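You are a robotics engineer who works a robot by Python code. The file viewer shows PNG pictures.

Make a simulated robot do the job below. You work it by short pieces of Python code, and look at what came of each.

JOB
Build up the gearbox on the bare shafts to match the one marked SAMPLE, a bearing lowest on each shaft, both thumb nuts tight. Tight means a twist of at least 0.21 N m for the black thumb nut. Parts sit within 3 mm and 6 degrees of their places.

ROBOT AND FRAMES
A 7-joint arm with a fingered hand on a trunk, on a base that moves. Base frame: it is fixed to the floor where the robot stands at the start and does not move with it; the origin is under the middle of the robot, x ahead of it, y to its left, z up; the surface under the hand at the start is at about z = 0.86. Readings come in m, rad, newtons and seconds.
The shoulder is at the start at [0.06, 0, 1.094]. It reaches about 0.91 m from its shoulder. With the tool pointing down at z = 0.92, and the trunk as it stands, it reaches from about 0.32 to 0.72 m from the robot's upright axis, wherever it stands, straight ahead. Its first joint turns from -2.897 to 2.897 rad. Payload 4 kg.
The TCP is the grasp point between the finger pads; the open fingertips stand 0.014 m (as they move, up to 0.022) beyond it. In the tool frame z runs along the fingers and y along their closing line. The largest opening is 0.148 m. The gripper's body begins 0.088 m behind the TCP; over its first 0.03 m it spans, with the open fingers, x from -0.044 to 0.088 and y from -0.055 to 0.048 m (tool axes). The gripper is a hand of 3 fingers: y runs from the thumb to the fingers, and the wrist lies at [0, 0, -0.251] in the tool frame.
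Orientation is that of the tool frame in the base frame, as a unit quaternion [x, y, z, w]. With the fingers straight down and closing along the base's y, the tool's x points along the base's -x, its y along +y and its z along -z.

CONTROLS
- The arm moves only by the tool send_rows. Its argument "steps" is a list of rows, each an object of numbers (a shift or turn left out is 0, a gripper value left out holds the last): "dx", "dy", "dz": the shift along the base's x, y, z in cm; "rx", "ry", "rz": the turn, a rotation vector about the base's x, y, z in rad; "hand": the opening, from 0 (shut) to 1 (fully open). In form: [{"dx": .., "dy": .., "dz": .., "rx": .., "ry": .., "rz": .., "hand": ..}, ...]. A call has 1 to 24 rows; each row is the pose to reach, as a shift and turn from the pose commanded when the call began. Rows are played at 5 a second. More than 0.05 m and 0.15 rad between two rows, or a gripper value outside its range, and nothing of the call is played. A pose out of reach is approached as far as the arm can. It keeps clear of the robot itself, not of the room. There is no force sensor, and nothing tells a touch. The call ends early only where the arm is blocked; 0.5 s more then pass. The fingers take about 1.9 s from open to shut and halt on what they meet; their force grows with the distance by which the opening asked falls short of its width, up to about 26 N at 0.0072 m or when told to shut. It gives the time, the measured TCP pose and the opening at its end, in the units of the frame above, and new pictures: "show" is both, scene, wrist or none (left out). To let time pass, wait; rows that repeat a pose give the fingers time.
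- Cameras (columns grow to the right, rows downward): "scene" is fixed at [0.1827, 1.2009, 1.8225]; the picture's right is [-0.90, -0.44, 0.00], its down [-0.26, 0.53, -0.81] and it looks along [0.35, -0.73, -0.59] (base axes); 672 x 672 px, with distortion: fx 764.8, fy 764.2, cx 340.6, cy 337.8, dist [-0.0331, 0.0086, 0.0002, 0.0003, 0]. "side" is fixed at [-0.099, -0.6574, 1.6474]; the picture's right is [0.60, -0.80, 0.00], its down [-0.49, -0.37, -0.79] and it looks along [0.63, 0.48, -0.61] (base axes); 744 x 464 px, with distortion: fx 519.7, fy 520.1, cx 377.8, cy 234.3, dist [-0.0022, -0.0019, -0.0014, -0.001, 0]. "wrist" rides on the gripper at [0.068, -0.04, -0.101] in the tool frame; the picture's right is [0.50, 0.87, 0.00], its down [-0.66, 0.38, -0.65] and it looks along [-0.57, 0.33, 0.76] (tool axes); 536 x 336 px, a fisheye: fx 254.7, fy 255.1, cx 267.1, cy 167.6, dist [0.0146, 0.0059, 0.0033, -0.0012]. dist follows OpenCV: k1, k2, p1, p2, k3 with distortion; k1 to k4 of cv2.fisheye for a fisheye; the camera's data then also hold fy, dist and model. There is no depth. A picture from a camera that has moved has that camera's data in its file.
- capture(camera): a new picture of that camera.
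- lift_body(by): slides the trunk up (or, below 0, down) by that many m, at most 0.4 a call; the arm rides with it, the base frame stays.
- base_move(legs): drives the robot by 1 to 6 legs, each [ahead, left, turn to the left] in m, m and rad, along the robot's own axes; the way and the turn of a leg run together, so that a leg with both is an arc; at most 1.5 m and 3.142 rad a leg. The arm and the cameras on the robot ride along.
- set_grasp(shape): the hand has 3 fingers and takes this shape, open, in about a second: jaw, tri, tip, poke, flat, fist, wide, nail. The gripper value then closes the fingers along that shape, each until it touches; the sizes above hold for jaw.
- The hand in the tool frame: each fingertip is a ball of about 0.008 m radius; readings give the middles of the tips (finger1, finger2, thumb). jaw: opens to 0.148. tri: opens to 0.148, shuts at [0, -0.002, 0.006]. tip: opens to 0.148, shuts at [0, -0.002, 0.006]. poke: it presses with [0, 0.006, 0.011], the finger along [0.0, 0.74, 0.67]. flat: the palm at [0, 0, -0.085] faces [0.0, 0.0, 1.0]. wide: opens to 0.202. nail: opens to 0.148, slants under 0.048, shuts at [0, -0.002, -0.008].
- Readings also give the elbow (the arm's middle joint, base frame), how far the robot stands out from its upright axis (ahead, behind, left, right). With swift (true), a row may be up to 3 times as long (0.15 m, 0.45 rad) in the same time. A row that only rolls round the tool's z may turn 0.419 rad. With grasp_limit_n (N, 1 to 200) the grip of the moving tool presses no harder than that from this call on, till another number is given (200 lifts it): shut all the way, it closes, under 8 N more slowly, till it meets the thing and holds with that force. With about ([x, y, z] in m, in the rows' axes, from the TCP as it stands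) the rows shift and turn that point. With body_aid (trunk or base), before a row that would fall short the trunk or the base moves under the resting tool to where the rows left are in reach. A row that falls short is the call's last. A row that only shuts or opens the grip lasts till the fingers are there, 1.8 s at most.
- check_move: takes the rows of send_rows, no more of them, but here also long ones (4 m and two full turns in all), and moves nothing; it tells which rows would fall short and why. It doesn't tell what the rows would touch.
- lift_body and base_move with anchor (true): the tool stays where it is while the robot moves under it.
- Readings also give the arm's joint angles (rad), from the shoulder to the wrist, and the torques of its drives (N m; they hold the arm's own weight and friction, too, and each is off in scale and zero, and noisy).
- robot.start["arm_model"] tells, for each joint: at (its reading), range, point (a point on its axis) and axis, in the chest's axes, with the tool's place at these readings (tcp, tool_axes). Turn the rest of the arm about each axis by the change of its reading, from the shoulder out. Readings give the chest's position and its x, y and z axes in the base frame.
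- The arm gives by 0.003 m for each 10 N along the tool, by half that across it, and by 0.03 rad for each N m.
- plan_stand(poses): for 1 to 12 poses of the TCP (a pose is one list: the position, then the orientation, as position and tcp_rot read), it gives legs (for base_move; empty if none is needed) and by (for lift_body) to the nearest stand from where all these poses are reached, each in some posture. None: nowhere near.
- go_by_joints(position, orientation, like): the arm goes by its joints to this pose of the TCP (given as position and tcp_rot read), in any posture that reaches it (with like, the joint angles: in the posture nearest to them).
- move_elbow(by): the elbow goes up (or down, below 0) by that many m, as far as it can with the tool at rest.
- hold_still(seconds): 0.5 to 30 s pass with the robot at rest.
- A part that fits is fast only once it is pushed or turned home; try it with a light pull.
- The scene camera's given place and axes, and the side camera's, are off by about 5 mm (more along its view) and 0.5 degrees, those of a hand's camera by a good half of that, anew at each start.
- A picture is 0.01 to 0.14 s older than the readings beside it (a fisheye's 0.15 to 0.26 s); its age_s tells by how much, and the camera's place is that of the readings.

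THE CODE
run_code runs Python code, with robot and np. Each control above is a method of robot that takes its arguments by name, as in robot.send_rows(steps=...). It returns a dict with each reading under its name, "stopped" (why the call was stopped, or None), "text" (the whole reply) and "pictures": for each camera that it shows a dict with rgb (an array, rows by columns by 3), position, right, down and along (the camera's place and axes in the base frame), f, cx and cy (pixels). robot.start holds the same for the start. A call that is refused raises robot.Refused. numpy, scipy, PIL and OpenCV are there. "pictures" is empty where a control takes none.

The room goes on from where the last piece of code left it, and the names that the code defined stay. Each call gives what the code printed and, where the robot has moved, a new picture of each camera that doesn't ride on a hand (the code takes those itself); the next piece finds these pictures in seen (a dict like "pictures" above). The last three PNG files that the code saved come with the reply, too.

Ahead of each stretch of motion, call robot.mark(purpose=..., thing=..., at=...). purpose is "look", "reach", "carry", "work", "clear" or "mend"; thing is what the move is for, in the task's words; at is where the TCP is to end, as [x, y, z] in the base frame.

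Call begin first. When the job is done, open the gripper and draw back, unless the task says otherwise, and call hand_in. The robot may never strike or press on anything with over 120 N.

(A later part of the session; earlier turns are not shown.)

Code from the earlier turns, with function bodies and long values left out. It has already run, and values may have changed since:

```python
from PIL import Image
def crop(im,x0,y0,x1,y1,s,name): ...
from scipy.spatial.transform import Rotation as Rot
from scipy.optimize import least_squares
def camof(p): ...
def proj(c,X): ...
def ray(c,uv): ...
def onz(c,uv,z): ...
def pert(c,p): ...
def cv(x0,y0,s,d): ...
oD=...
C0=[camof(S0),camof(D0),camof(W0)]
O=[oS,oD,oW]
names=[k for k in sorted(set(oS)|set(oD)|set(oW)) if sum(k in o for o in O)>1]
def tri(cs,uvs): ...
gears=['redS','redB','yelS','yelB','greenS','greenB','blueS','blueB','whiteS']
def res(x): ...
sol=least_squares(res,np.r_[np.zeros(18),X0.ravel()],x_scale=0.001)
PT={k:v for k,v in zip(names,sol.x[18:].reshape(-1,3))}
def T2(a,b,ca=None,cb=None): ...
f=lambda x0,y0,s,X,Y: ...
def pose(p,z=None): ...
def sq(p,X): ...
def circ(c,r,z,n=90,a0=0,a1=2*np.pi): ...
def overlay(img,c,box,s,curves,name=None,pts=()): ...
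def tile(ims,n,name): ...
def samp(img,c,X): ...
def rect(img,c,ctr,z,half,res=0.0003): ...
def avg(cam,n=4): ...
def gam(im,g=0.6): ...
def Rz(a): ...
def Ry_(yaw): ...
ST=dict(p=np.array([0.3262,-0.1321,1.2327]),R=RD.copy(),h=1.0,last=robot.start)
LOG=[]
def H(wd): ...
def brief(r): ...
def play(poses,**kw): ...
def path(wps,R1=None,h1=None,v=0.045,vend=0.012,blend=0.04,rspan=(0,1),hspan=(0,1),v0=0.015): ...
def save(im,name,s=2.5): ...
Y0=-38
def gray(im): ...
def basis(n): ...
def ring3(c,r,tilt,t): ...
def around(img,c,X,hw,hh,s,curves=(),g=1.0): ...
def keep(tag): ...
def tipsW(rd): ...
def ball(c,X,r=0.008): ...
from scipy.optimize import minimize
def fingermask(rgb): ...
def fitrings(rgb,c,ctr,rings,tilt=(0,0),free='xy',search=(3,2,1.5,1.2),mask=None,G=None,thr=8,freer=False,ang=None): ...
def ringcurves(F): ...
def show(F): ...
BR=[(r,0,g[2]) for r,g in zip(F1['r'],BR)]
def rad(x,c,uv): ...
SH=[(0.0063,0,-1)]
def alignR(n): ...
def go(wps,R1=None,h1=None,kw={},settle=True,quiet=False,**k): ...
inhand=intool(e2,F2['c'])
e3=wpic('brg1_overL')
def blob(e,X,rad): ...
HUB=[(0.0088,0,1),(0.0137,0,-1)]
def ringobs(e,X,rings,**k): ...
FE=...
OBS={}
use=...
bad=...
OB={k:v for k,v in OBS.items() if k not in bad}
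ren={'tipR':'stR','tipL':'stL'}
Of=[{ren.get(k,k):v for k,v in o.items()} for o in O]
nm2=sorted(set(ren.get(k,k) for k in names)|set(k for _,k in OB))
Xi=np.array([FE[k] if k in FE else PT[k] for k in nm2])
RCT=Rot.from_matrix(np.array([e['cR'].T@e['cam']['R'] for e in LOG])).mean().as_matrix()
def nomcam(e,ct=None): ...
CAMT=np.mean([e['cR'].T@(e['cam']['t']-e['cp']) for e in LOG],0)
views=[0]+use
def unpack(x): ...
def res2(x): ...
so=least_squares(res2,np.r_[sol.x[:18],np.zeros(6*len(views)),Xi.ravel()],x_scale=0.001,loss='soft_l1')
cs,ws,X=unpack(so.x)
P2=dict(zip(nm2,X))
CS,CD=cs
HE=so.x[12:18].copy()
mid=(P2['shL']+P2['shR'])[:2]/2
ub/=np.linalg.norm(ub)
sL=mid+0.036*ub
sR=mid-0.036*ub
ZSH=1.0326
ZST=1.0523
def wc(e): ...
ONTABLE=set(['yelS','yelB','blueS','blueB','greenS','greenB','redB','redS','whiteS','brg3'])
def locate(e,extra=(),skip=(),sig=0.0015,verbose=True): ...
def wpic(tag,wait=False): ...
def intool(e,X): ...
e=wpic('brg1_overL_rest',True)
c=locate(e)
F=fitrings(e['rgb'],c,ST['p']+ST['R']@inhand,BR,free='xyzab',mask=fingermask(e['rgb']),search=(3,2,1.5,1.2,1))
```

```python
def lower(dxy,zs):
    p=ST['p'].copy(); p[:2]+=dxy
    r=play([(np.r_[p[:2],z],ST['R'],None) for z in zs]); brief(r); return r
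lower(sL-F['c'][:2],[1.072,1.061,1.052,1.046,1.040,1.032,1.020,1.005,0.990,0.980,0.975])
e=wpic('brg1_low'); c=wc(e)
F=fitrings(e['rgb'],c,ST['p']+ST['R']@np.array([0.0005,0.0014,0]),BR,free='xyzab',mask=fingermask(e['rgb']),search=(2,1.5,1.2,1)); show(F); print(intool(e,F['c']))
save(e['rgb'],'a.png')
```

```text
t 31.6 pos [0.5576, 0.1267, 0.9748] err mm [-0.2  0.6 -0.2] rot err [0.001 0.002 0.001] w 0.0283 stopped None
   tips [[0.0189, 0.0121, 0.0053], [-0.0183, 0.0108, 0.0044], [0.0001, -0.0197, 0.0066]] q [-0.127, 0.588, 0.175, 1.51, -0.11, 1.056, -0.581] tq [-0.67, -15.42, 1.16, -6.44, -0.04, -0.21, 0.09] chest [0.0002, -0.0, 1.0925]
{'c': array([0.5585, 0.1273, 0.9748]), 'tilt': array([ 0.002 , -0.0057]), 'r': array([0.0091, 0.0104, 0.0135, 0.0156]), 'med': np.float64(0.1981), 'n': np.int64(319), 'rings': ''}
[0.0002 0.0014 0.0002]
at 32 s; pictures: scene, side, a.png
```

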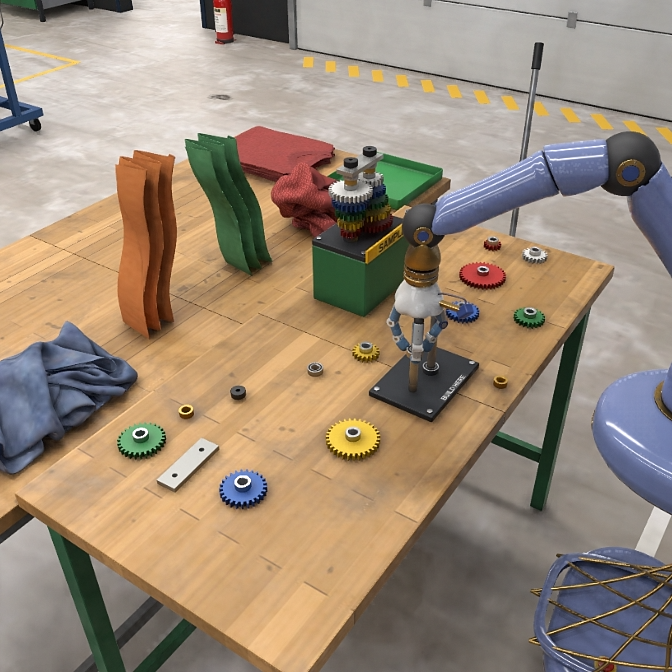

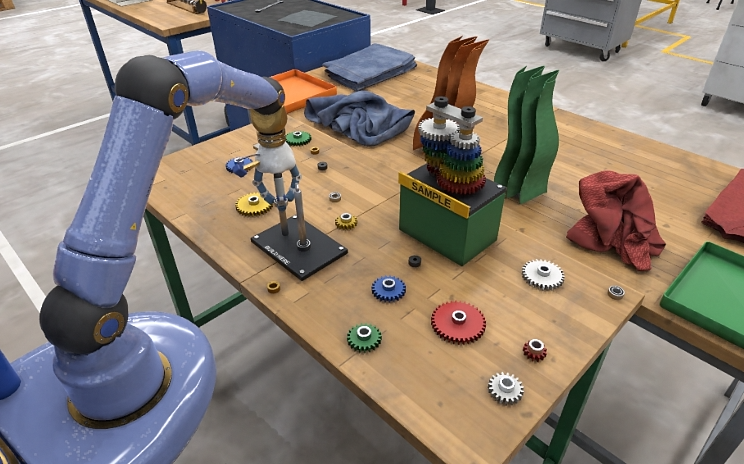

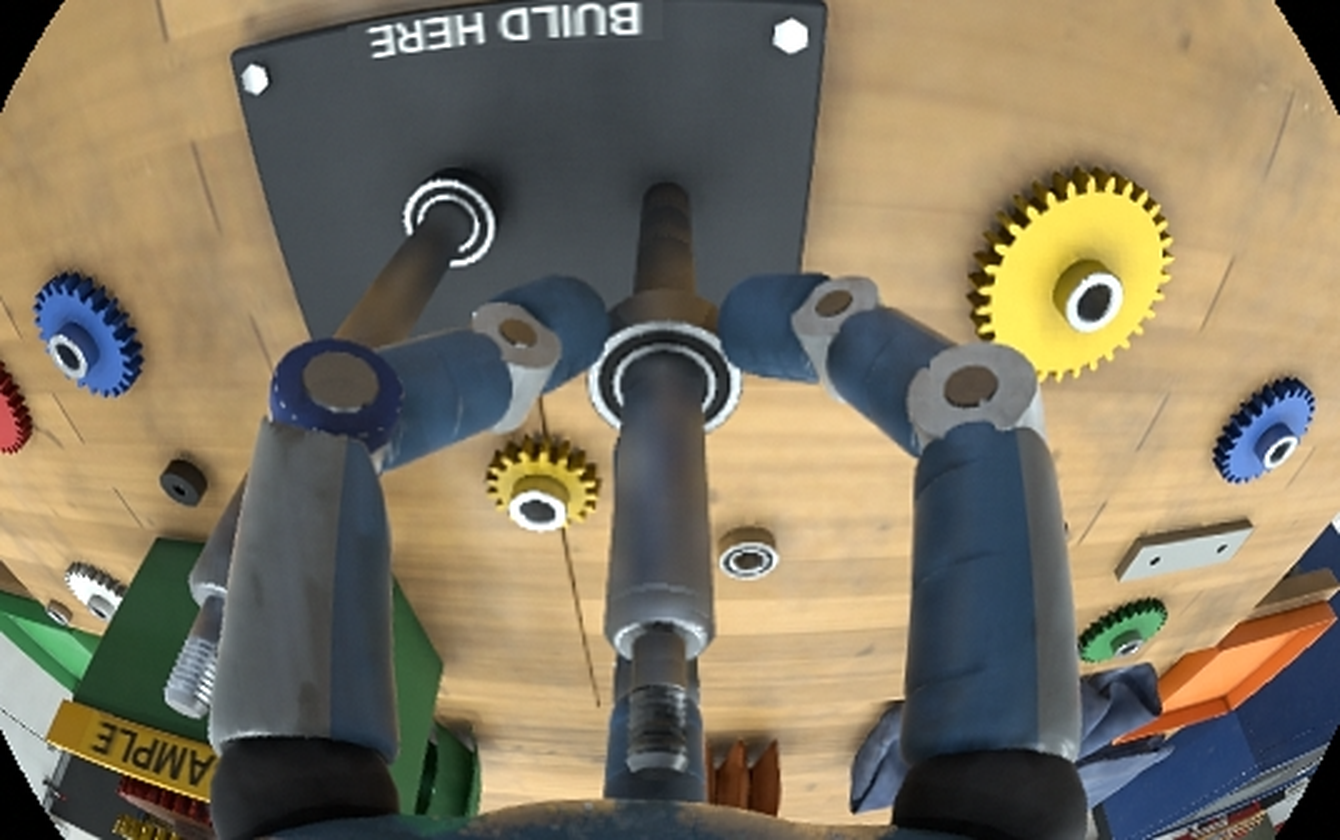

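```python
def release_up(wd=0.042,z=1.085,thing=''):
    robot.mark(purpose='clear',thing=thing,at=[float(ST['p'][0]),float(ST['p'][1]),z])
    r=play([(ST['p'],ST['R'],H(wd))]); return r
release_up(thing='bearing')
g=PT['redB']; p0=ST['p'].copy()
go([[p0[0],p0[1],1.085]],v=0.035,vend=0.02,settle=False,quiet=True)
robot.mark(purpose='reach',thing='big red gear',at=[float(g[0]),float(g[1]),0.887])
go([[p0[0],p0[1]-0.12,1.09],[g[0],g[1],1.02],[g[0],g[1],0.93]],Ry_(-50),blend=0.06,v0=0.025,settle=False)
e=wpic('redB_hover',True); c=locate(e,skip=('stL','stR','shL','shR'))
save(e['rgb'],'a.png')
Image.fromarray(rect(e['rgb'],c,g,0.873,0.065,0.00015)).save('b.png')
```

```text
t 37.8 pos [0.5693, -0.3509, 0.9307] err mm [-0.3 -0.5  0.7] rot err [0.003 0.001 0.002] w 0.0424 stopped None
   tips [[0.0247, 0.0153, 0.0054], [-0.0246, 0.0142, 0.0058], [0.0, -0.0294, 0.0063]] q [0.609, 0.984, 0.014, 0.909, -0.01, 1.25, -1.295] tq [-0.12, -20.37, 0.06, -6.84, -0.07, -0.08, 0.05] chest [0.0004, -0.0002, 1.0926]
loc dpos mm [-0.9  0.9 -0.5] drot [-0.0016 -0.0021 -0.0024] {'blueS': 0.1, 'redB': 0.2, 'whiteS': 0.1}
at 38 s; pictures: scene, side, a.png, b.png
```

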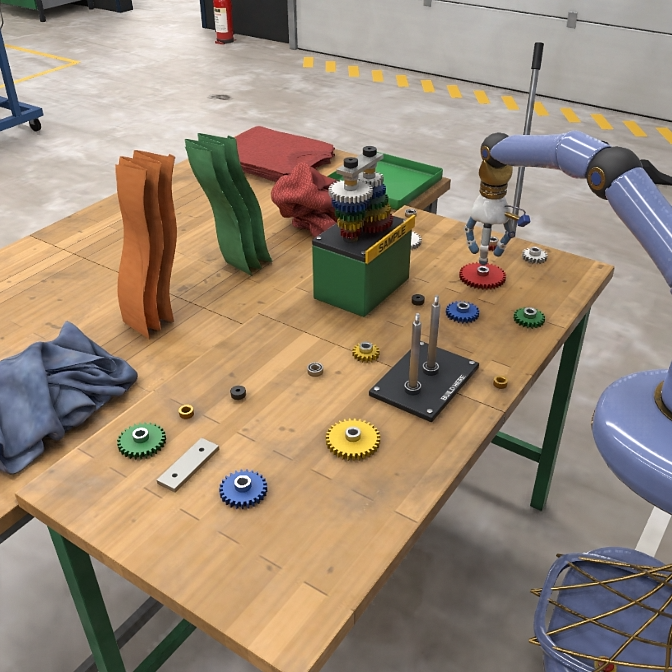

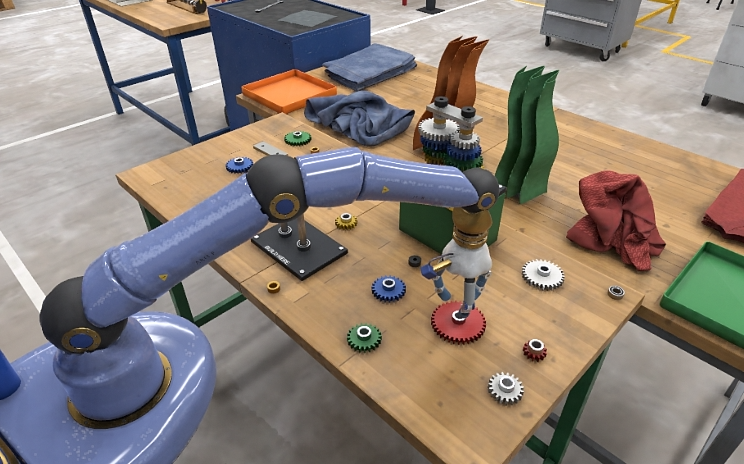

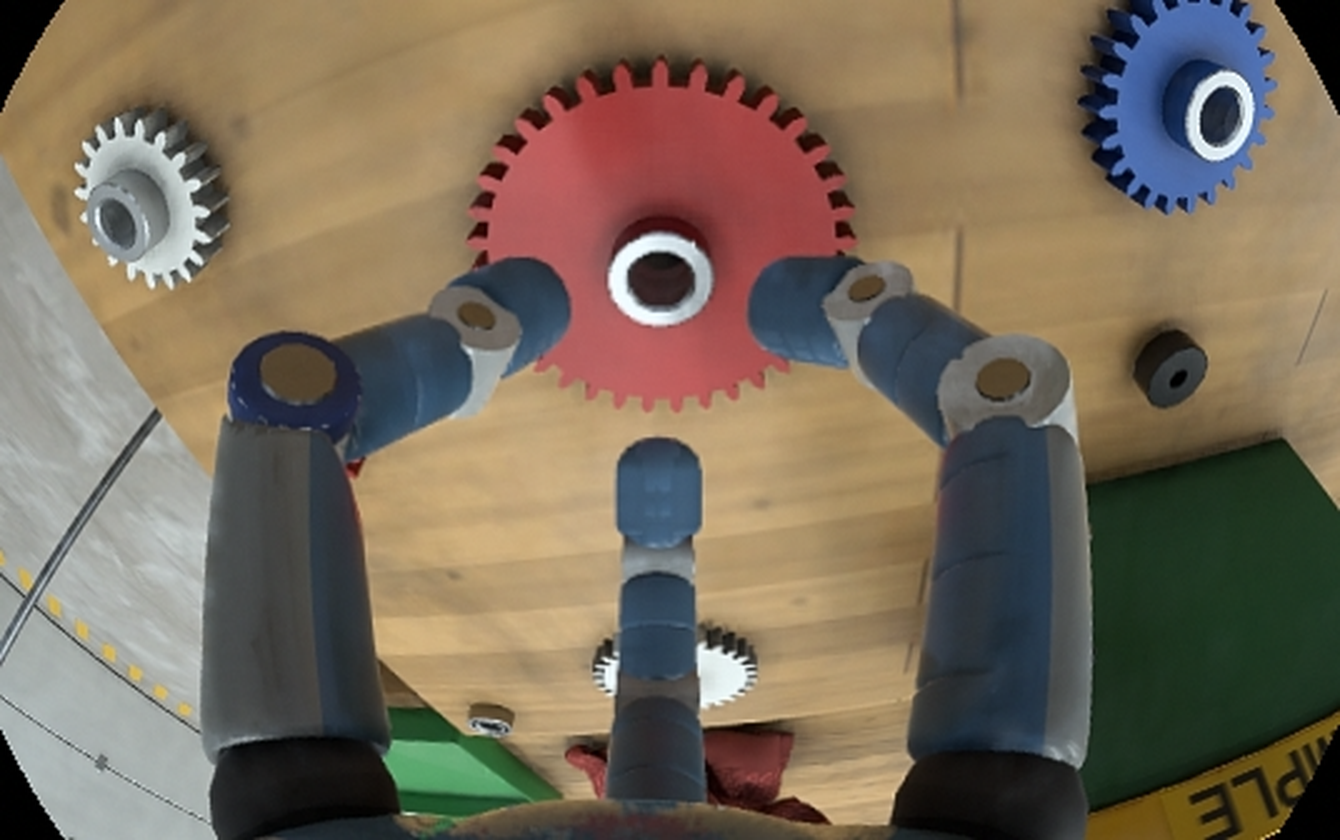

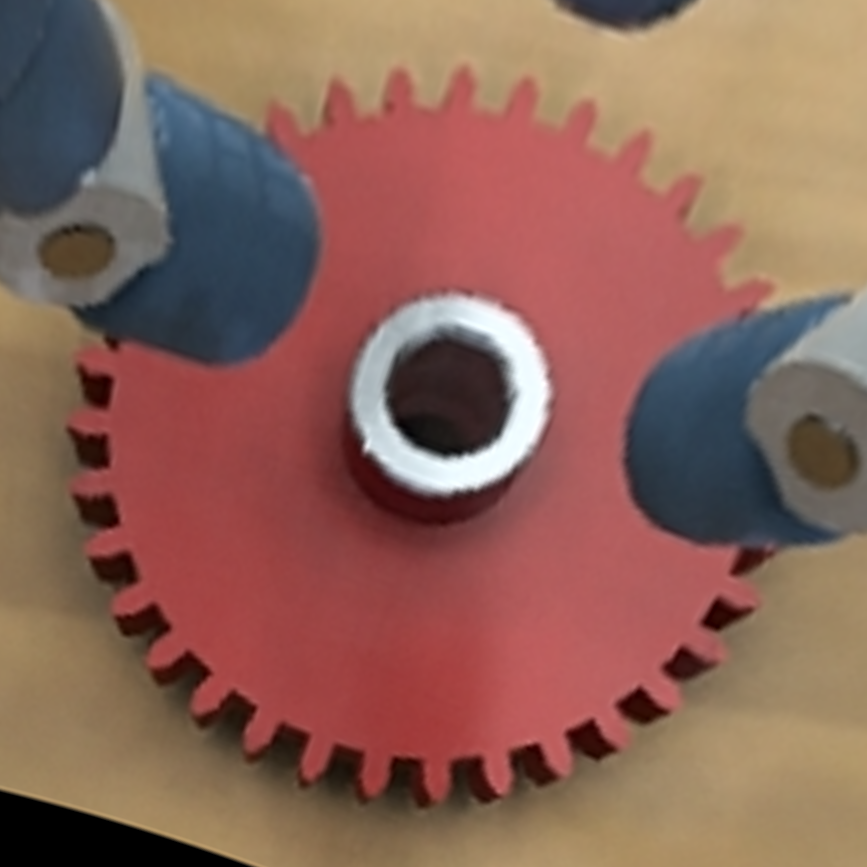

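```python
def circum(t):
    t=np.array(t)[:,:2]; A=2*(t[1:]-t[0]); b=(t[1:]**2).sum(1)-(t[0]**2).sum(); c=np.linalg.solve(A,b); return c,np.linalg.norm(t[0]-c)
def grip(xy,z,N=6,lift=0.03):
    go([[xy[0],xy[1],z]],vend=0.006,v0=0.012,v=0.02,settle=False,quiet=True)
    r=play([(ST['p'],ST['R'],0.0)],grasp_limit_n=N); brief(r)
def lift(h=0.03):
    p0=ST['p'].copy()
    r=play([(p0+[0,0,z],ST['R'],None) for z in np.array((0.0,0.13,0.37,0.63,0.87,1))*h]); brief(r); print('circum',circum(r['fingertips'])); return r
grip(g[:2]+[0.0007,-0.0005],0.8868,7)
robot.mark(purpose='carry',thing='big red gear onto the right shaft',at=[float(sR[0]),float(sR[1]),0.975])
lift()
e=wpic('redB_lift'); c=wc(e)
F=fitrings(e['rgb'],c,ST['p']+[0,0,-0.001],HUB,free='xyzab',mask=fingermask(e['rgb']),search=(4,3,2,1.2)); show(F); print(intool(e,F['c']))
overlay(e['rgb'],c,(120,0,420,240),4,ringcurves(F)+[circ(F['c'],0.0555,F['c'][2]-0.012)],'a.png')
```

```text
t 40.9 pos [0.5702, -0.3498, 0.889] err mm [-0.1  1.1  2.2] rot err [0.003 0.001 0.002] w 0.0235 stopped None
   tips [[0.0163, 0.0087, 0.0068], [-0.0187, 0.0105, 0.0052], [0.0003, -0.0213, 0.0073]] q [0.609, 1.035, 0.016, 0.946, -0.012, 1.164, -1.293] tq [0.15, -19.53, -0.17, -6.31, -0.16, -0.19, 0.06] chest [0.0002, -0.0, 1.0926]
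t 42.6 pos [0.5703, -0.3486, 0.917] err mm [0.  2.3 0.2] rot err [0.003 0.001 0.002] w 0.0005 stopped None
   tips [[0.0071, 0.0041, 0.0057], [-0.0089, 0.0048, 0.0069], [0.0004, -0.0093, 0.0053]] q [0.609, 1.002, 0.017, 0.92, -0.014, 1.223, -1.293] tq [-0.31, -19.55, 0.03, -7.15, -0.04, 0.06, 0.02] chest [0.0003, -0.0002, 1.0926]
circum (array([-0.0011, -0.0002]), np.float64(0.009248969737687136))
{'c': array([ 0.5484, -0.3418,  0.9455]), 'tilt': array([ 0.5971, -0.1519]), 'r': array([0.0088, 0.0137]), 'med': np.float64(0.1967), 'n': np.int64(12), 'rings': ''}
[ 0.021  -0.0109 -0.0287]
at 43 s; pictures: scene, side, a.png
```

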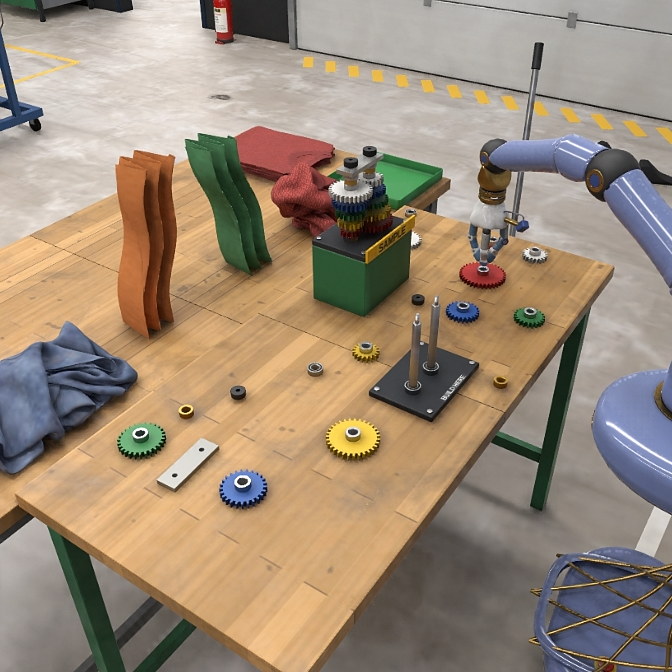

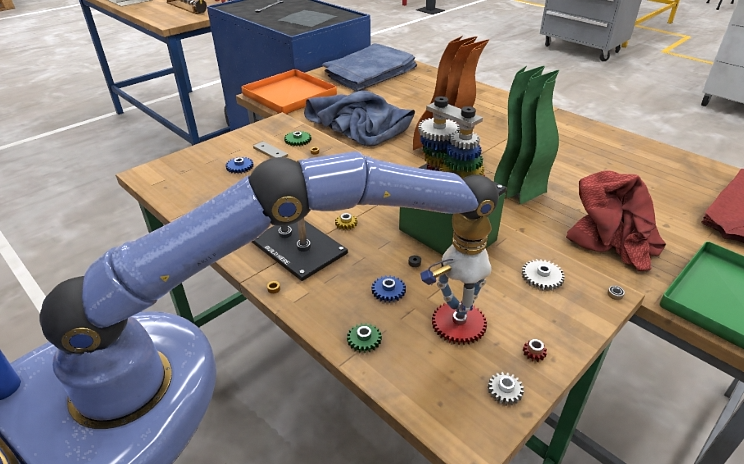

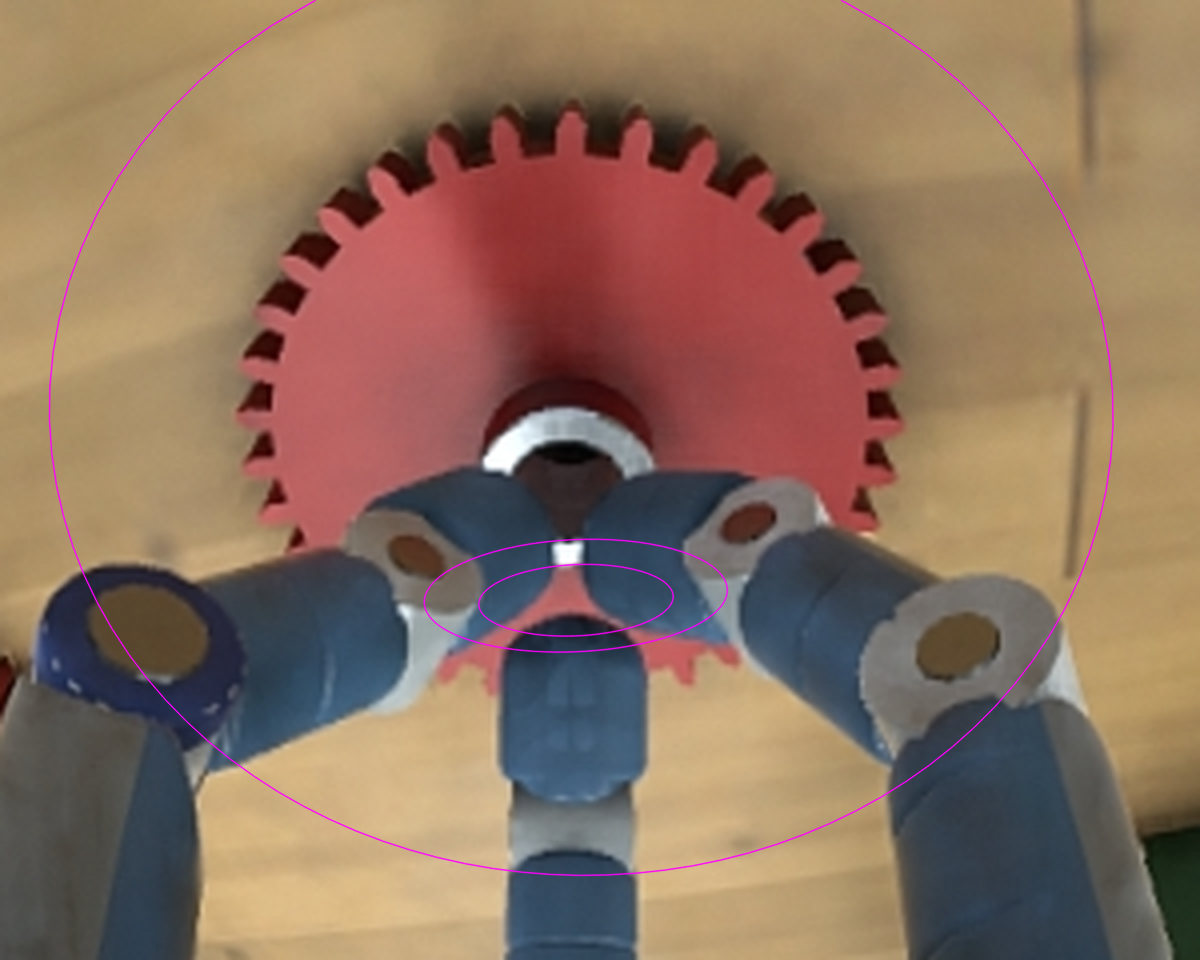

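```python
AM=robot.start['arm_model']
def fk(q,chest=(0.0003,0,1.0926)):
    R=np.eye(3); t=np.zeros(3)
    for i in range(7):
        a=np.array(AM['axis'][i]); p=np.array(AM['point'][i]); Ri=Rot.from_rotvec(a/np.linalg.norm(a)*(q[i]-AM['at'][i])).as_matrix()
        t=t+R@(p-Ri@p); R=R@Ri
    return R@np.array(AM['tcp'])+t+chest
for q_,z in (([0.609,0.984,0.014,0.909,-0.01,1.25,-1.295],0.93),([0.609,1.035,0.016,0.946,-0.012,1.164,-1.293],0.8868),([0.609,1.002,0.017,0.92,-0.014,1.223,-1.293],0.9168),([0.136,0.942,0.14,1.182,-0.133,1.028,-1.033],0.8752),([0.155,0.988,0.166,1.096,-0.155,1.072,-1.21],0.8737),([0.199,0.778,0.084,1.489,-0.075,0.88,-0.998],0.878)): print(z,fk(q_))
def toothmask(N,r,th):
    rp=0.0015*N; hw=np.interp(r,[rp-0.00375,rp-0.001,rp+0.001,rp+0.003],[0.0021,0.0021,0.0017,0.0007])
    d=np.abs((th*N+np.pi)%(2*np.pi)-np.pi)/N*r
    return np.clip((hw-d)/0.0005+.5,0,1)*np.clip((rp+0.003-r)/0.0005+.5,0,1)
def gearpts(ctr,tilt,r,th):
    u,v,n=basis(np.array([tilt[0],tilt[1],1.])); return ctr+r[...,None]*(np.cos(th)[...,None]*u+np.sin(th)[...,None]*v)
def gearfit(rgb,c,ctr,N,tilt=(0,0),free='xy',ang=None,sig=28,coltol=55,face=None):
    """ctr: centre of the gear's upper face. returns centre, tilt, phase (angle of a tooth)"""
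    rp=0.0015*N; x=np.r_[ctr,tilt].astype(float)
    th=np.linspace(0,2*np.pi,N*24,endpoint=False); rr=rp+np.arange(-0.005,0.0041,0.0005)
    T,Rr=np.meshgrid(th,rr)
    def S(x,r,t): return samp(rgb,c,gearpts(x[:3],x[3:5],r,t).reshape(-1,3)).reshape(*r.shape,3)
    fc=S(x,np.full((1,len(th)),max(rp-0.0058,0.0152)),th[None])[0]
    uv=proj(c,gearpts(x[:3],x[3:5],np.full(len(th),rp+0.004),th)); ok=(uv[:,0]>1)&(uv[:,1]>1)&(uv[:,0]<rgb.shape[1]-2)&(uv[:,1]<rgb.shape[0]-2)
    if ang is not None: ok&=((np.degrees(th)-ang[0])%360)<=(ang[1]-ang[0])
    med=np.median(fc[ok],0) if face is None else np.array(face,float)
    ch=lambda a:a/(a.sum(-1,keepdims=True)+1e-6)
    ok&=(np.linalg.norm(ch(fc)-ch(med),axis=1)<0.075)&(np.linalg.norm(fc-med,axis=1)<coltol*1.6)
    from scipy.ndimage import minimum_filter1d,uniform_filter1d
    ok=minimum_filter1d(ok.astype(int),13,mode='wrap')>0
    fs=uniform_filter1d(fc*ok[:,None],25,axis=0,mode='wrap')/(uniform_filter1d(ok*1.0,25,mode='wrap')[:,None]+1e-6)
    def L(x): return np.exp(-((S(x,Rr[:,ok],T[:,ok])-fs[ok])**2).sum(-1)/(2*sig**2*3))
    def M(ph): return np.maximum(toothmask(N,Rr[:,ok],T[:,ok]-ph),np.clip((rp-0.00375-Rr[:,ok])/0.0005+.5,0,1))
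    def sc(l,m): l=l-l.mean(); m=m-m.mean(); return (l*m).sum()/np.sqrt((l*l).sum()*(m*m).sum()+1e-12)
    l=L(x); phs=np.linspace(0,2*np.pi/N,48,endpoint=False); ph=phs[np.argmax([sc(l,M(p)) for p in phs])]
    idx=[i for i,k in enumerate('xyzab') if k in free]; scl=np.r_[np.array([1e-3]*3+[0.02]*2)[idx],1e-3/rp]
    def cost(y):
        xx=x.copy(); xx[idx]+=(y*scl)[:-1]; return -sc(L(xx),M(ph+y[-1]*scl[-1]))
    n=len(idx)+1; s=minimize(cost,np.zeros(n),method='Nelder-Mead',options=dict(initial_simplex=np.r_[np.zeros((1,n)),np.eye(n)*0.7],xatol=0.02,fatol=1e-4))
    x[idx]+=(s.x*scl)[:-1]; ph=(ph+s.x[-1]*scl[-1])%(2*np.pi/N)
    return dict(c=x[:3],tilt=x[3:5],ph=ph,N=N,score=-s.fun,frac=ok.mean())
def gearcurve(G):
    N=G['N']; rp=0.0015*N; pr=[(-0.00375,-0.0021),(-0.001,-0.0021),(0.001,-0.0017),(0.003,-0.0007),(0.003,0.0007),(0.001,0.0017),(-0.001,0.0021),(-0.00375,0.0021)]
    r=np.array([rp+a for k in range(N+1) for a,b_ in pr]); t=np.array([G['ph']+2*np.pi*k/N+b_/(rp+a) for k in range(N+1) for a,b_ in pr])
    return gearpts(G['c'],G['tilt'],r,t)
eh=LOG[-2]; el=LOG[-1]
G1=gearfit(eh['rgb'],wc(eh),np.r_[g[:2],0.873],35,free='xyz'); show(G1)
G2=gearfit(el['rgb'],wc(el),np.r_[g[:2],0.873],35,free='xyz'); show(G2)
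Fh=fitrings(eh['rgb'],wc(eh),g,HUB,freer=True); show(Fh)
tile([overlay(eh['rgb'],wc(eh),(160,10,370,190),4.5,[gearcurve(G1)]+ringcurves(Fh)),overlay(el['rgb'],wc(el),(160,10,370,190),4.5,[gearcurve(G2)])],2,'a.png')
```

```text
0.93 [ 0.5701 -0.3504  0.9303]
0.8868 [ 0.5704 -0.3497  0.887 ]
0.9168 [ 0.5705 -0.35    0.9157]
0.8752 [ 0.6468 -0.0352  0.8742]
0.8737 [ 0.6588 -0.0416  0.8734]
0.878 [ 0.5881 -0.0758  0.8777]
{'c': array([ 0.5698, -0.3505,  0.8732]), 'tilt': array([0., 0.]), 'ph': np.float64(0.0996), 'N': np.int64(35), 'score': np.float64(0.8219), 'frac': np.float64(0.6667)}
{'c': array([ 0.5705, -0.3525,  0.8736]), 'tilt': array([0., 0.]), 'ph': np.float64(0.0863), 'N': np.int64(35), 'score': np.float64(0.8116), 'frac': np.float64(0.3964)}
{'c': array([ 0.5696, -0.3504,  0.8852]), 'tilt': array([0., 0.]), 'r': array([0.0091, 0.0136]), 'med': np.float64(0.2099), 'n': np.int64(227), 'rings': ''}
at 43 s; pictures: a.png
```

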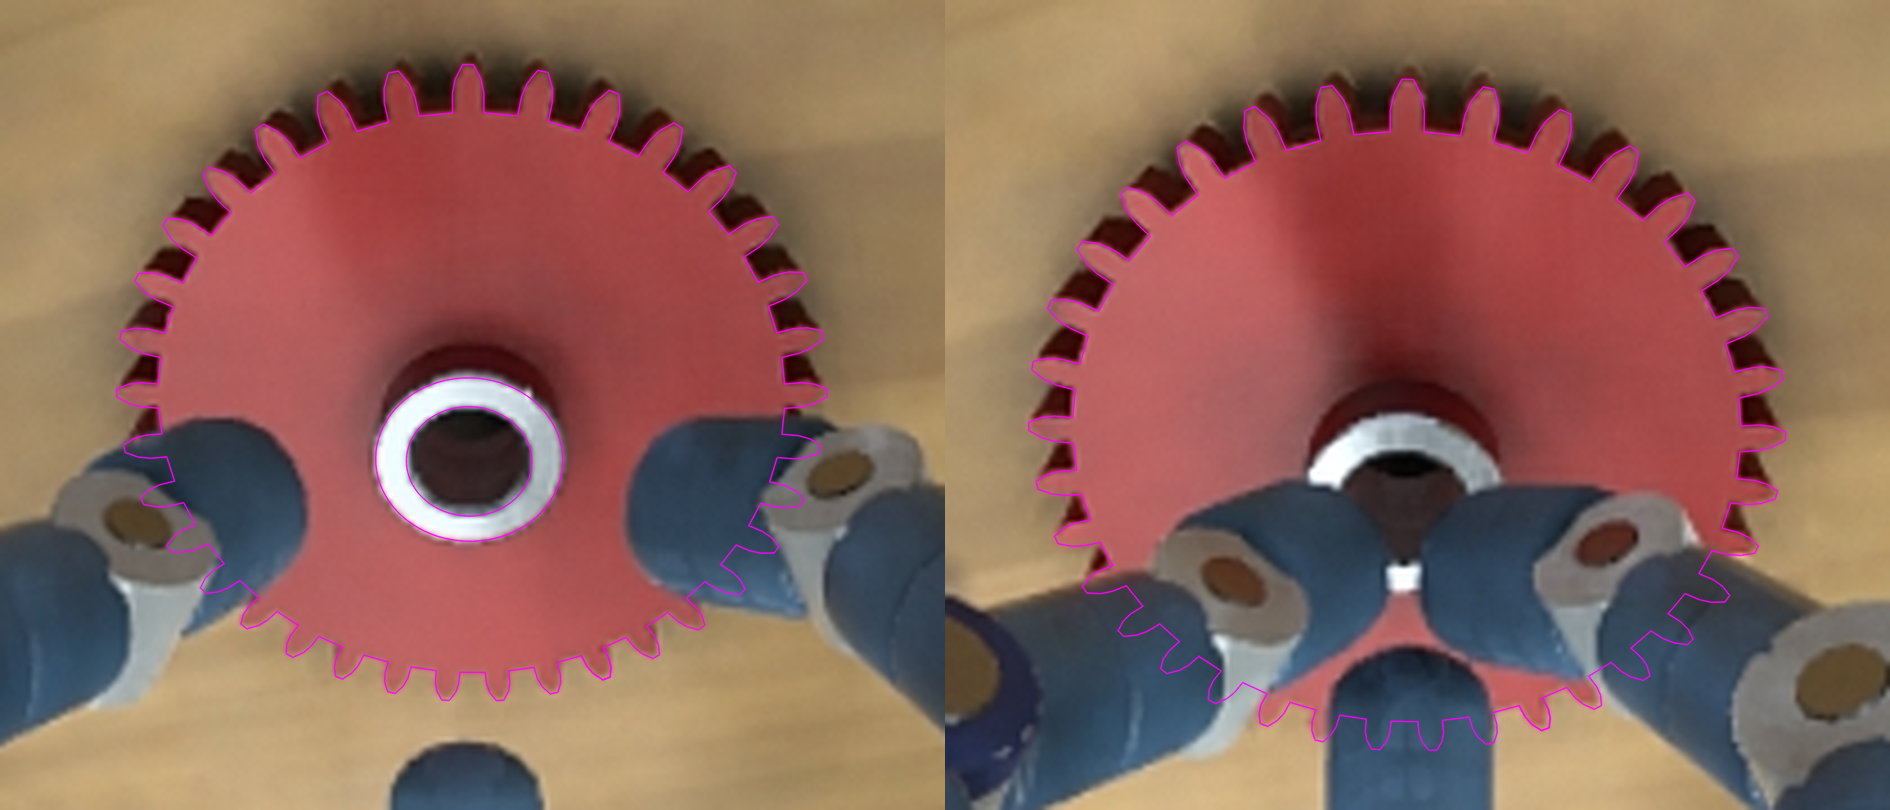

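```python
g2=np.array([0.5702,-0.3517])
robot.mark(purpose='mend',thing='big red gear that slipped from the grip',at=[float(g2[0]),float(g2[1]),0.886])
p0=ST['p'].copy()
r=play([(p0,ST['R'],H(0.042))]+[(np.r_[g2,z],ST['R'],None) for z in (0.907,0.896,0.889,0.8858)]); brief(r); print(fk(r['joint angles']))
r=play([(ST['p'],ST['R'],0.0)],grasp_limit_n=15); brief(r)
e=wpic('redB_grip',True); brief(ST['last']); c=wc(e); print(fk(ST['last']['joint angles']))
G=gearfit(e['rgb'],c,np.r_[g2,0.873],35,free='xyzab'); show(G)
F=fitrings(e['rgb'],c,np.r_[g2,0.8852],HUB,free='xy',mask=fingermask(e['rgb'])); show(F)
overlay(e['rgb'],c,(120,0,420,240),4,ringcurves(F)+[gearcurve(G)],'a.png')
```

```text
t 44.5 pos [0.571, -0.3513, 0.8871] err mm [0.8 0.4 1.3] rot err [0.003 0.001 0.002] w 0.0423 stopped None
   tips [[0.0252, 0.0148, 0.0058], [-0.0254, 0.0148, 0.0067], [-0.0007, -0.0289, 0.0062]] q [0.611, 1.04, 0.017, 0.939, -0.014, 1.166, -1.295] tq [0.25, -19.73, 0.04, -5.94, -0.11, 0.0, 0.02] chest [0.0003, -0.0001, 1.0926]
[ 0.5704 -0.3512  0.8861]
t 45.2 pos [0.5707, -0.3515, 0.8872] err mm [0.5 0.2 1.4] rot err [0.003 0.001 0.002] w 0.0281 stopped None
   tips [[0.0182, 0.0104, 0.006], [-0.0195, 0.0115, 0.0065], [0.0005, -0.0211, 0.0057]] q [0.613, 1.04, 0.017, 0.941, -0.014, 1.166, -1.295] tq [-0.4, -19.05, 0.19, -6.76, -0.05, 0.13, 0.04] chest [0.0002, -0.0001, 1.0926]
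t 45.7 pos [0.5707, -0.3513, 0.8871] err mm [0.5 0.4 1.3] rot err [0.003 0.001 0.002] w 0.0241 stopped None
   tips [[0.0155, 0.0092, 0.0063], [-0.0179, 0.011, 0.0061], [-0.0005, -0.0193, 0.0056]] q [0.611, 1.04, 0.017, 0.939, -0.016, 1.166, -1.295] tq [-0.16, -19.19, 0.34, -6.33, 0.06, 0.02, 0.0] chest [0.0003, -0.0001, 1.0925]
[ 0.5702 -0.3516  0.8861]
{'c': array([ 0.5713, -0.3519,  0.8721]), 'tilt': array([-0.0007,  0.0084]), 'ph': np.float64(0.0814), 'N': np.int64(35), 'score': np.float64(0.8088), 'frac': np.float64(0.4238)}
{'c': array([ 0.5701, -0.3514,  0.8852]), 'tilt': array([0., 0.]), 'r': array([0.0088, 0.0137]), 'med': np.float64(0.3179), 'n': np.int64(170), 'rings': ''}
at 46 s; pictures: scene, side, a.png
```

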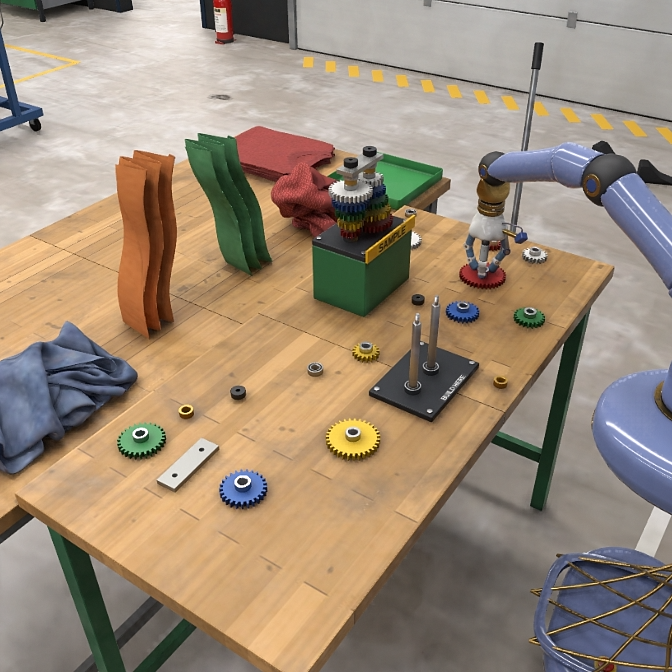

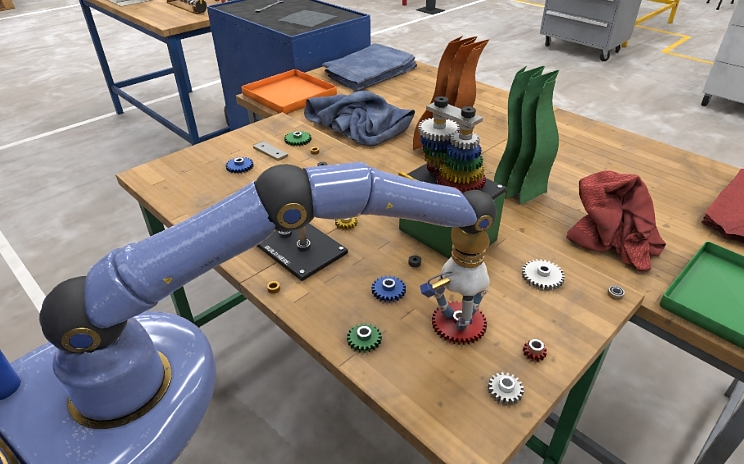

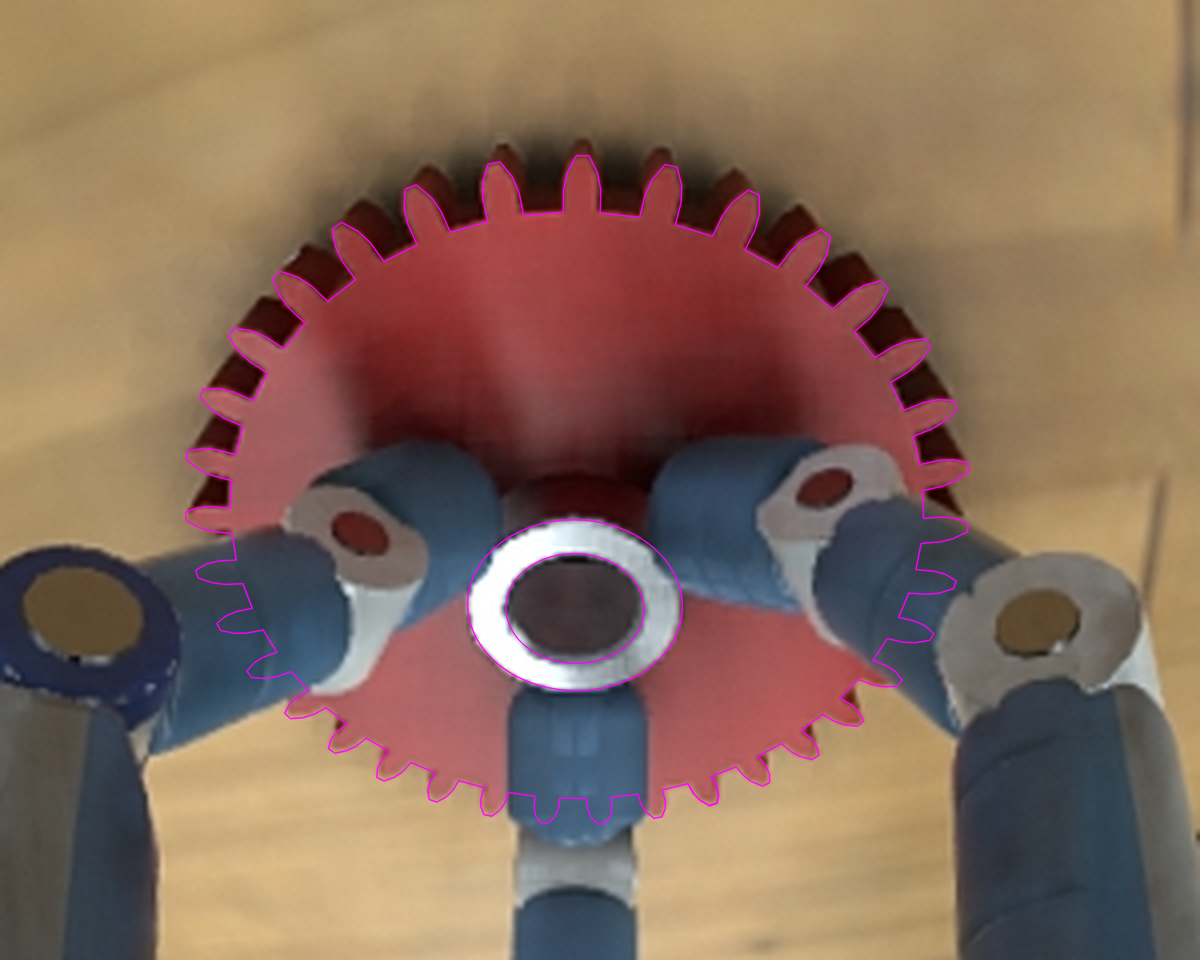

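```python
robot.mark(purpose='carry',thing='big red gear onto the right shaft',at=[float(sR[0]),float(sR[1]),0.975])
p0=ST['p'].copy()
r=play([(p0+[0,0,z],ST['R'],None) for z in (0.003,0.008,0.015,0.022,0.027)]); brief(r); print(circum(r['fingertips']))
e=wpic('redB_lift'); c=wc(e)
G=gearfit(e['rgb'],c,G['c']+[0,0,0.027],35,free='xyzab'); show(G); print(intool(e,G['c']))
overlay(e['rgb'],c,(120,0,420,240),4,[gearcurve(G)],'a.png')
```

```text
t 47.2 pos [0.5703, -0.3514, 0.9119] err mm [ 0.1  0.3 -0.9] rot err [0.003 0.001 0.002] w 0.0215 stopped None
   tips [[0.0148, 0.0093, 0.0044], [-0.0165, 0.0096, 0.0056], [-0.0005, -0.0178, 0.0068]] q [0.613, 1.007, 0.019, 0.923, -0.016, 1.216, -1.295] tq [-0.03, -24.0, 0.17, -9.37, -0.03, 0.11, 0.03] chest [0.0007, -0.0004, 1.0925]
(array([-0.0009,  0.0003]), np.float64(0.01812131464653987))
{'c': array([ 0.5708, -0.3518,  0.8991]), 'tilt': array([ 0.0079, -0.0036]), 'ph': np.float64(0.0728), 'N': np.int64(35), 'score': np.float64(0.8416), 'frac': np.float64(0.4417)}
[-0.0004  0.0004  0.0137]
at 47 s; pictures: scene, side, a.png
```

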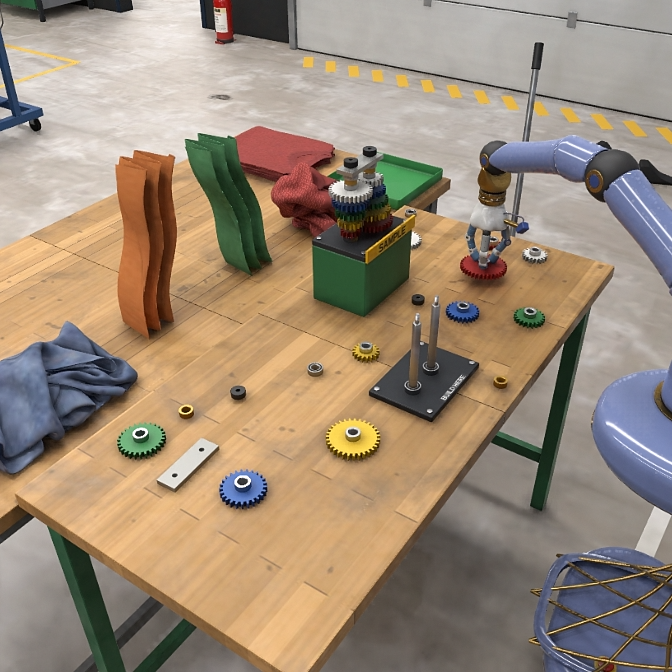

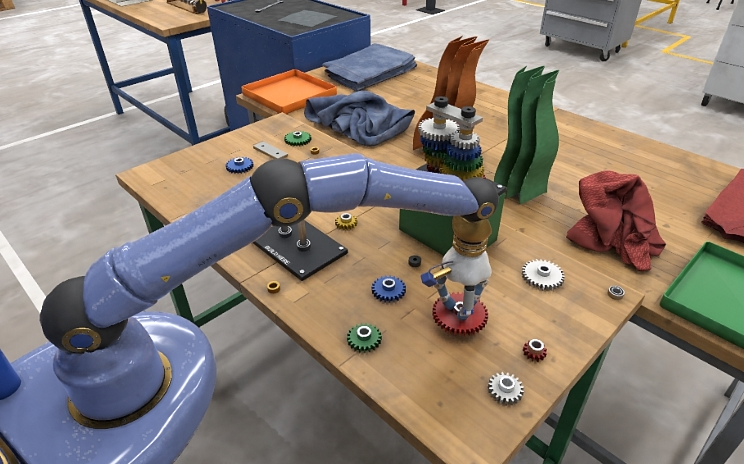

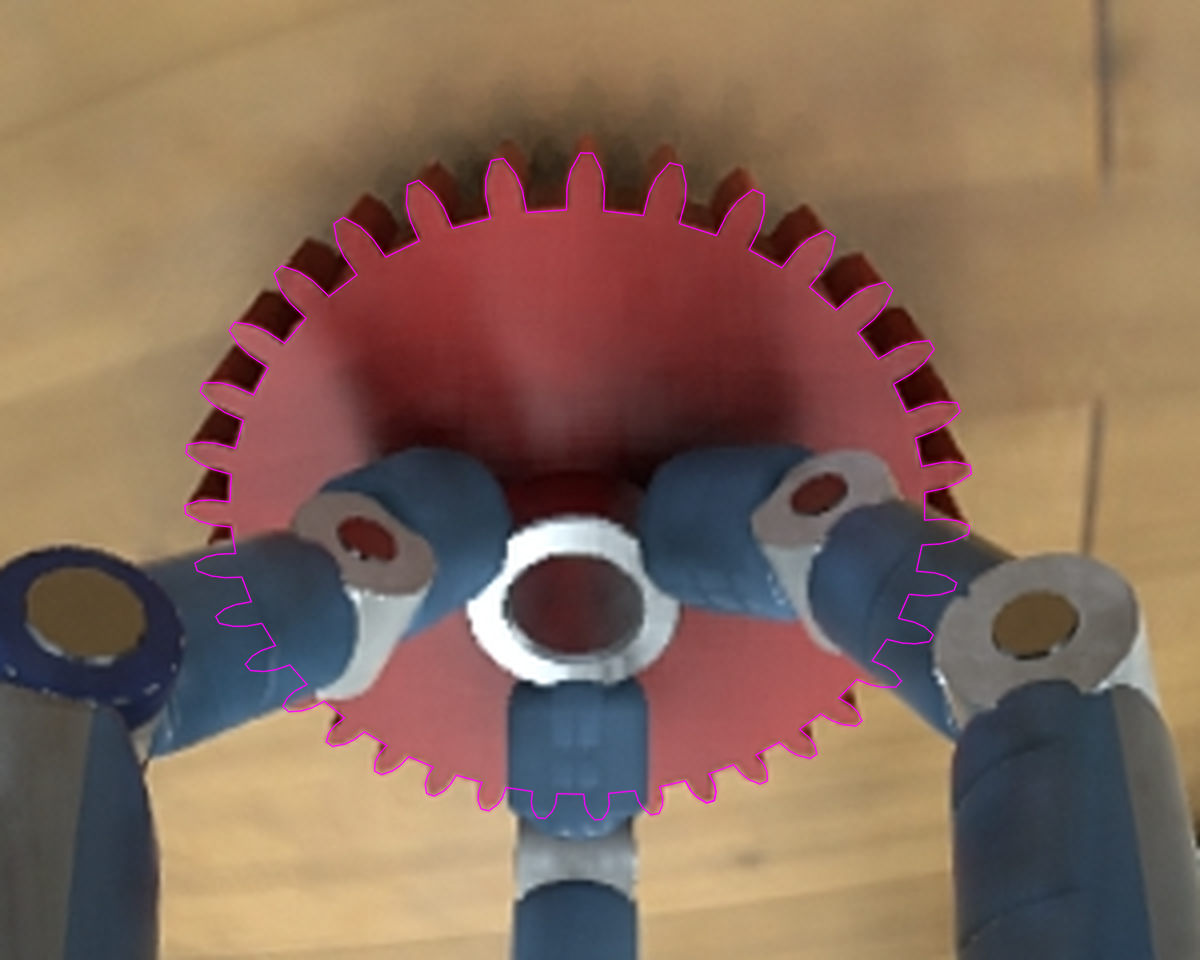

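```python
ONTABLE.discard('redB')
ih=intool(e,G['c']); R1=Ry_(Y0); tgt=np.r_[sR,1.078]-R1@ih
go([[0.565,-0.30,1.105],[tgt[0],tgt[1],1.108],tgt],R1,blend=0.08,v0=0.009,v=0.036,vend=0.008,settle=False)
e=wpic('redB_overR',True); c=locate(e,skip=('stR','shR'))
G=gearfit(e['rgb'],c,ST['p']+ST['R']@ih,35,free='xyzab'); show(G); print(intool(e,G['c']),(G['c'][:2]-sR)*1000)
F=fitrings(e['rgb'],c,G['c']+[0,0,0.012],HUB,free='xy',mask=fingermask(e['rgb'])); show(F); print((F['c'][:2]-sR)*1000,circum(ST['last']['fingertips']))
overlay(e['rgb'],c,(0,0,536,260),3,[gearcurve(G)]+ringcurves(F),'a.png')
```

```text
t 51.7 pos [0.5476, 0.0564, 1.0923] err mm [-0.4  1.   0.6] rot err [ 0.004 -0.001  0.003] w 0.0215 stopped None
   tips [[0.0163, 0.0094, 0.005], [-0.0165, 0.0096, 0.0056], [-0.0005, -0.0178, 0.0068]] q [0.021, 0.415, 0.188, 1.41, -0.075, 1.321, -0.74] tq [0.3, -17.89, 0.73, -9.47, 0.0, -0.07, 0.0] chest [-0.0002, 0.0007, 1.0937]
loc dpos mm [-0.2 -0.5 -0.9] drot [ 0.0042 -0.0019  0.002 ] {'sNL': 0.1, 'shL': 0.4, 'stL': 0.2, 'blueB': 0.1, 'blueS': 0.0, 'greenB': 0.2, 'greenS': 0.0, 'yelB': 0.1}
{'c': array([0.5482, 0.0556, 1.0766]), 'tilt': array([0.0123, 0.0011]), 'ph': np.float64(0.115), 'N': np.int64(35), 'score': np.float64(0.8071), 'frac': np.float64(0.3988)}
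[-0.0002  0.0001  0.0143] [-0.3863  0.113 ]
{'c': array([0.5479, 0.0556, 1.0886]), 'tilt': array([0., 0.]), 'r': array([0.0088, 0.0137]), 'med': np.float64(0.3221), 'n': np.int64(141), 'rings': ''}
[-0.7039  0.1501] (array([-0.0002,  0.0008]), np.float64(0.01857727683963537))
at 52 s; pictures: scene, side, a.png
```

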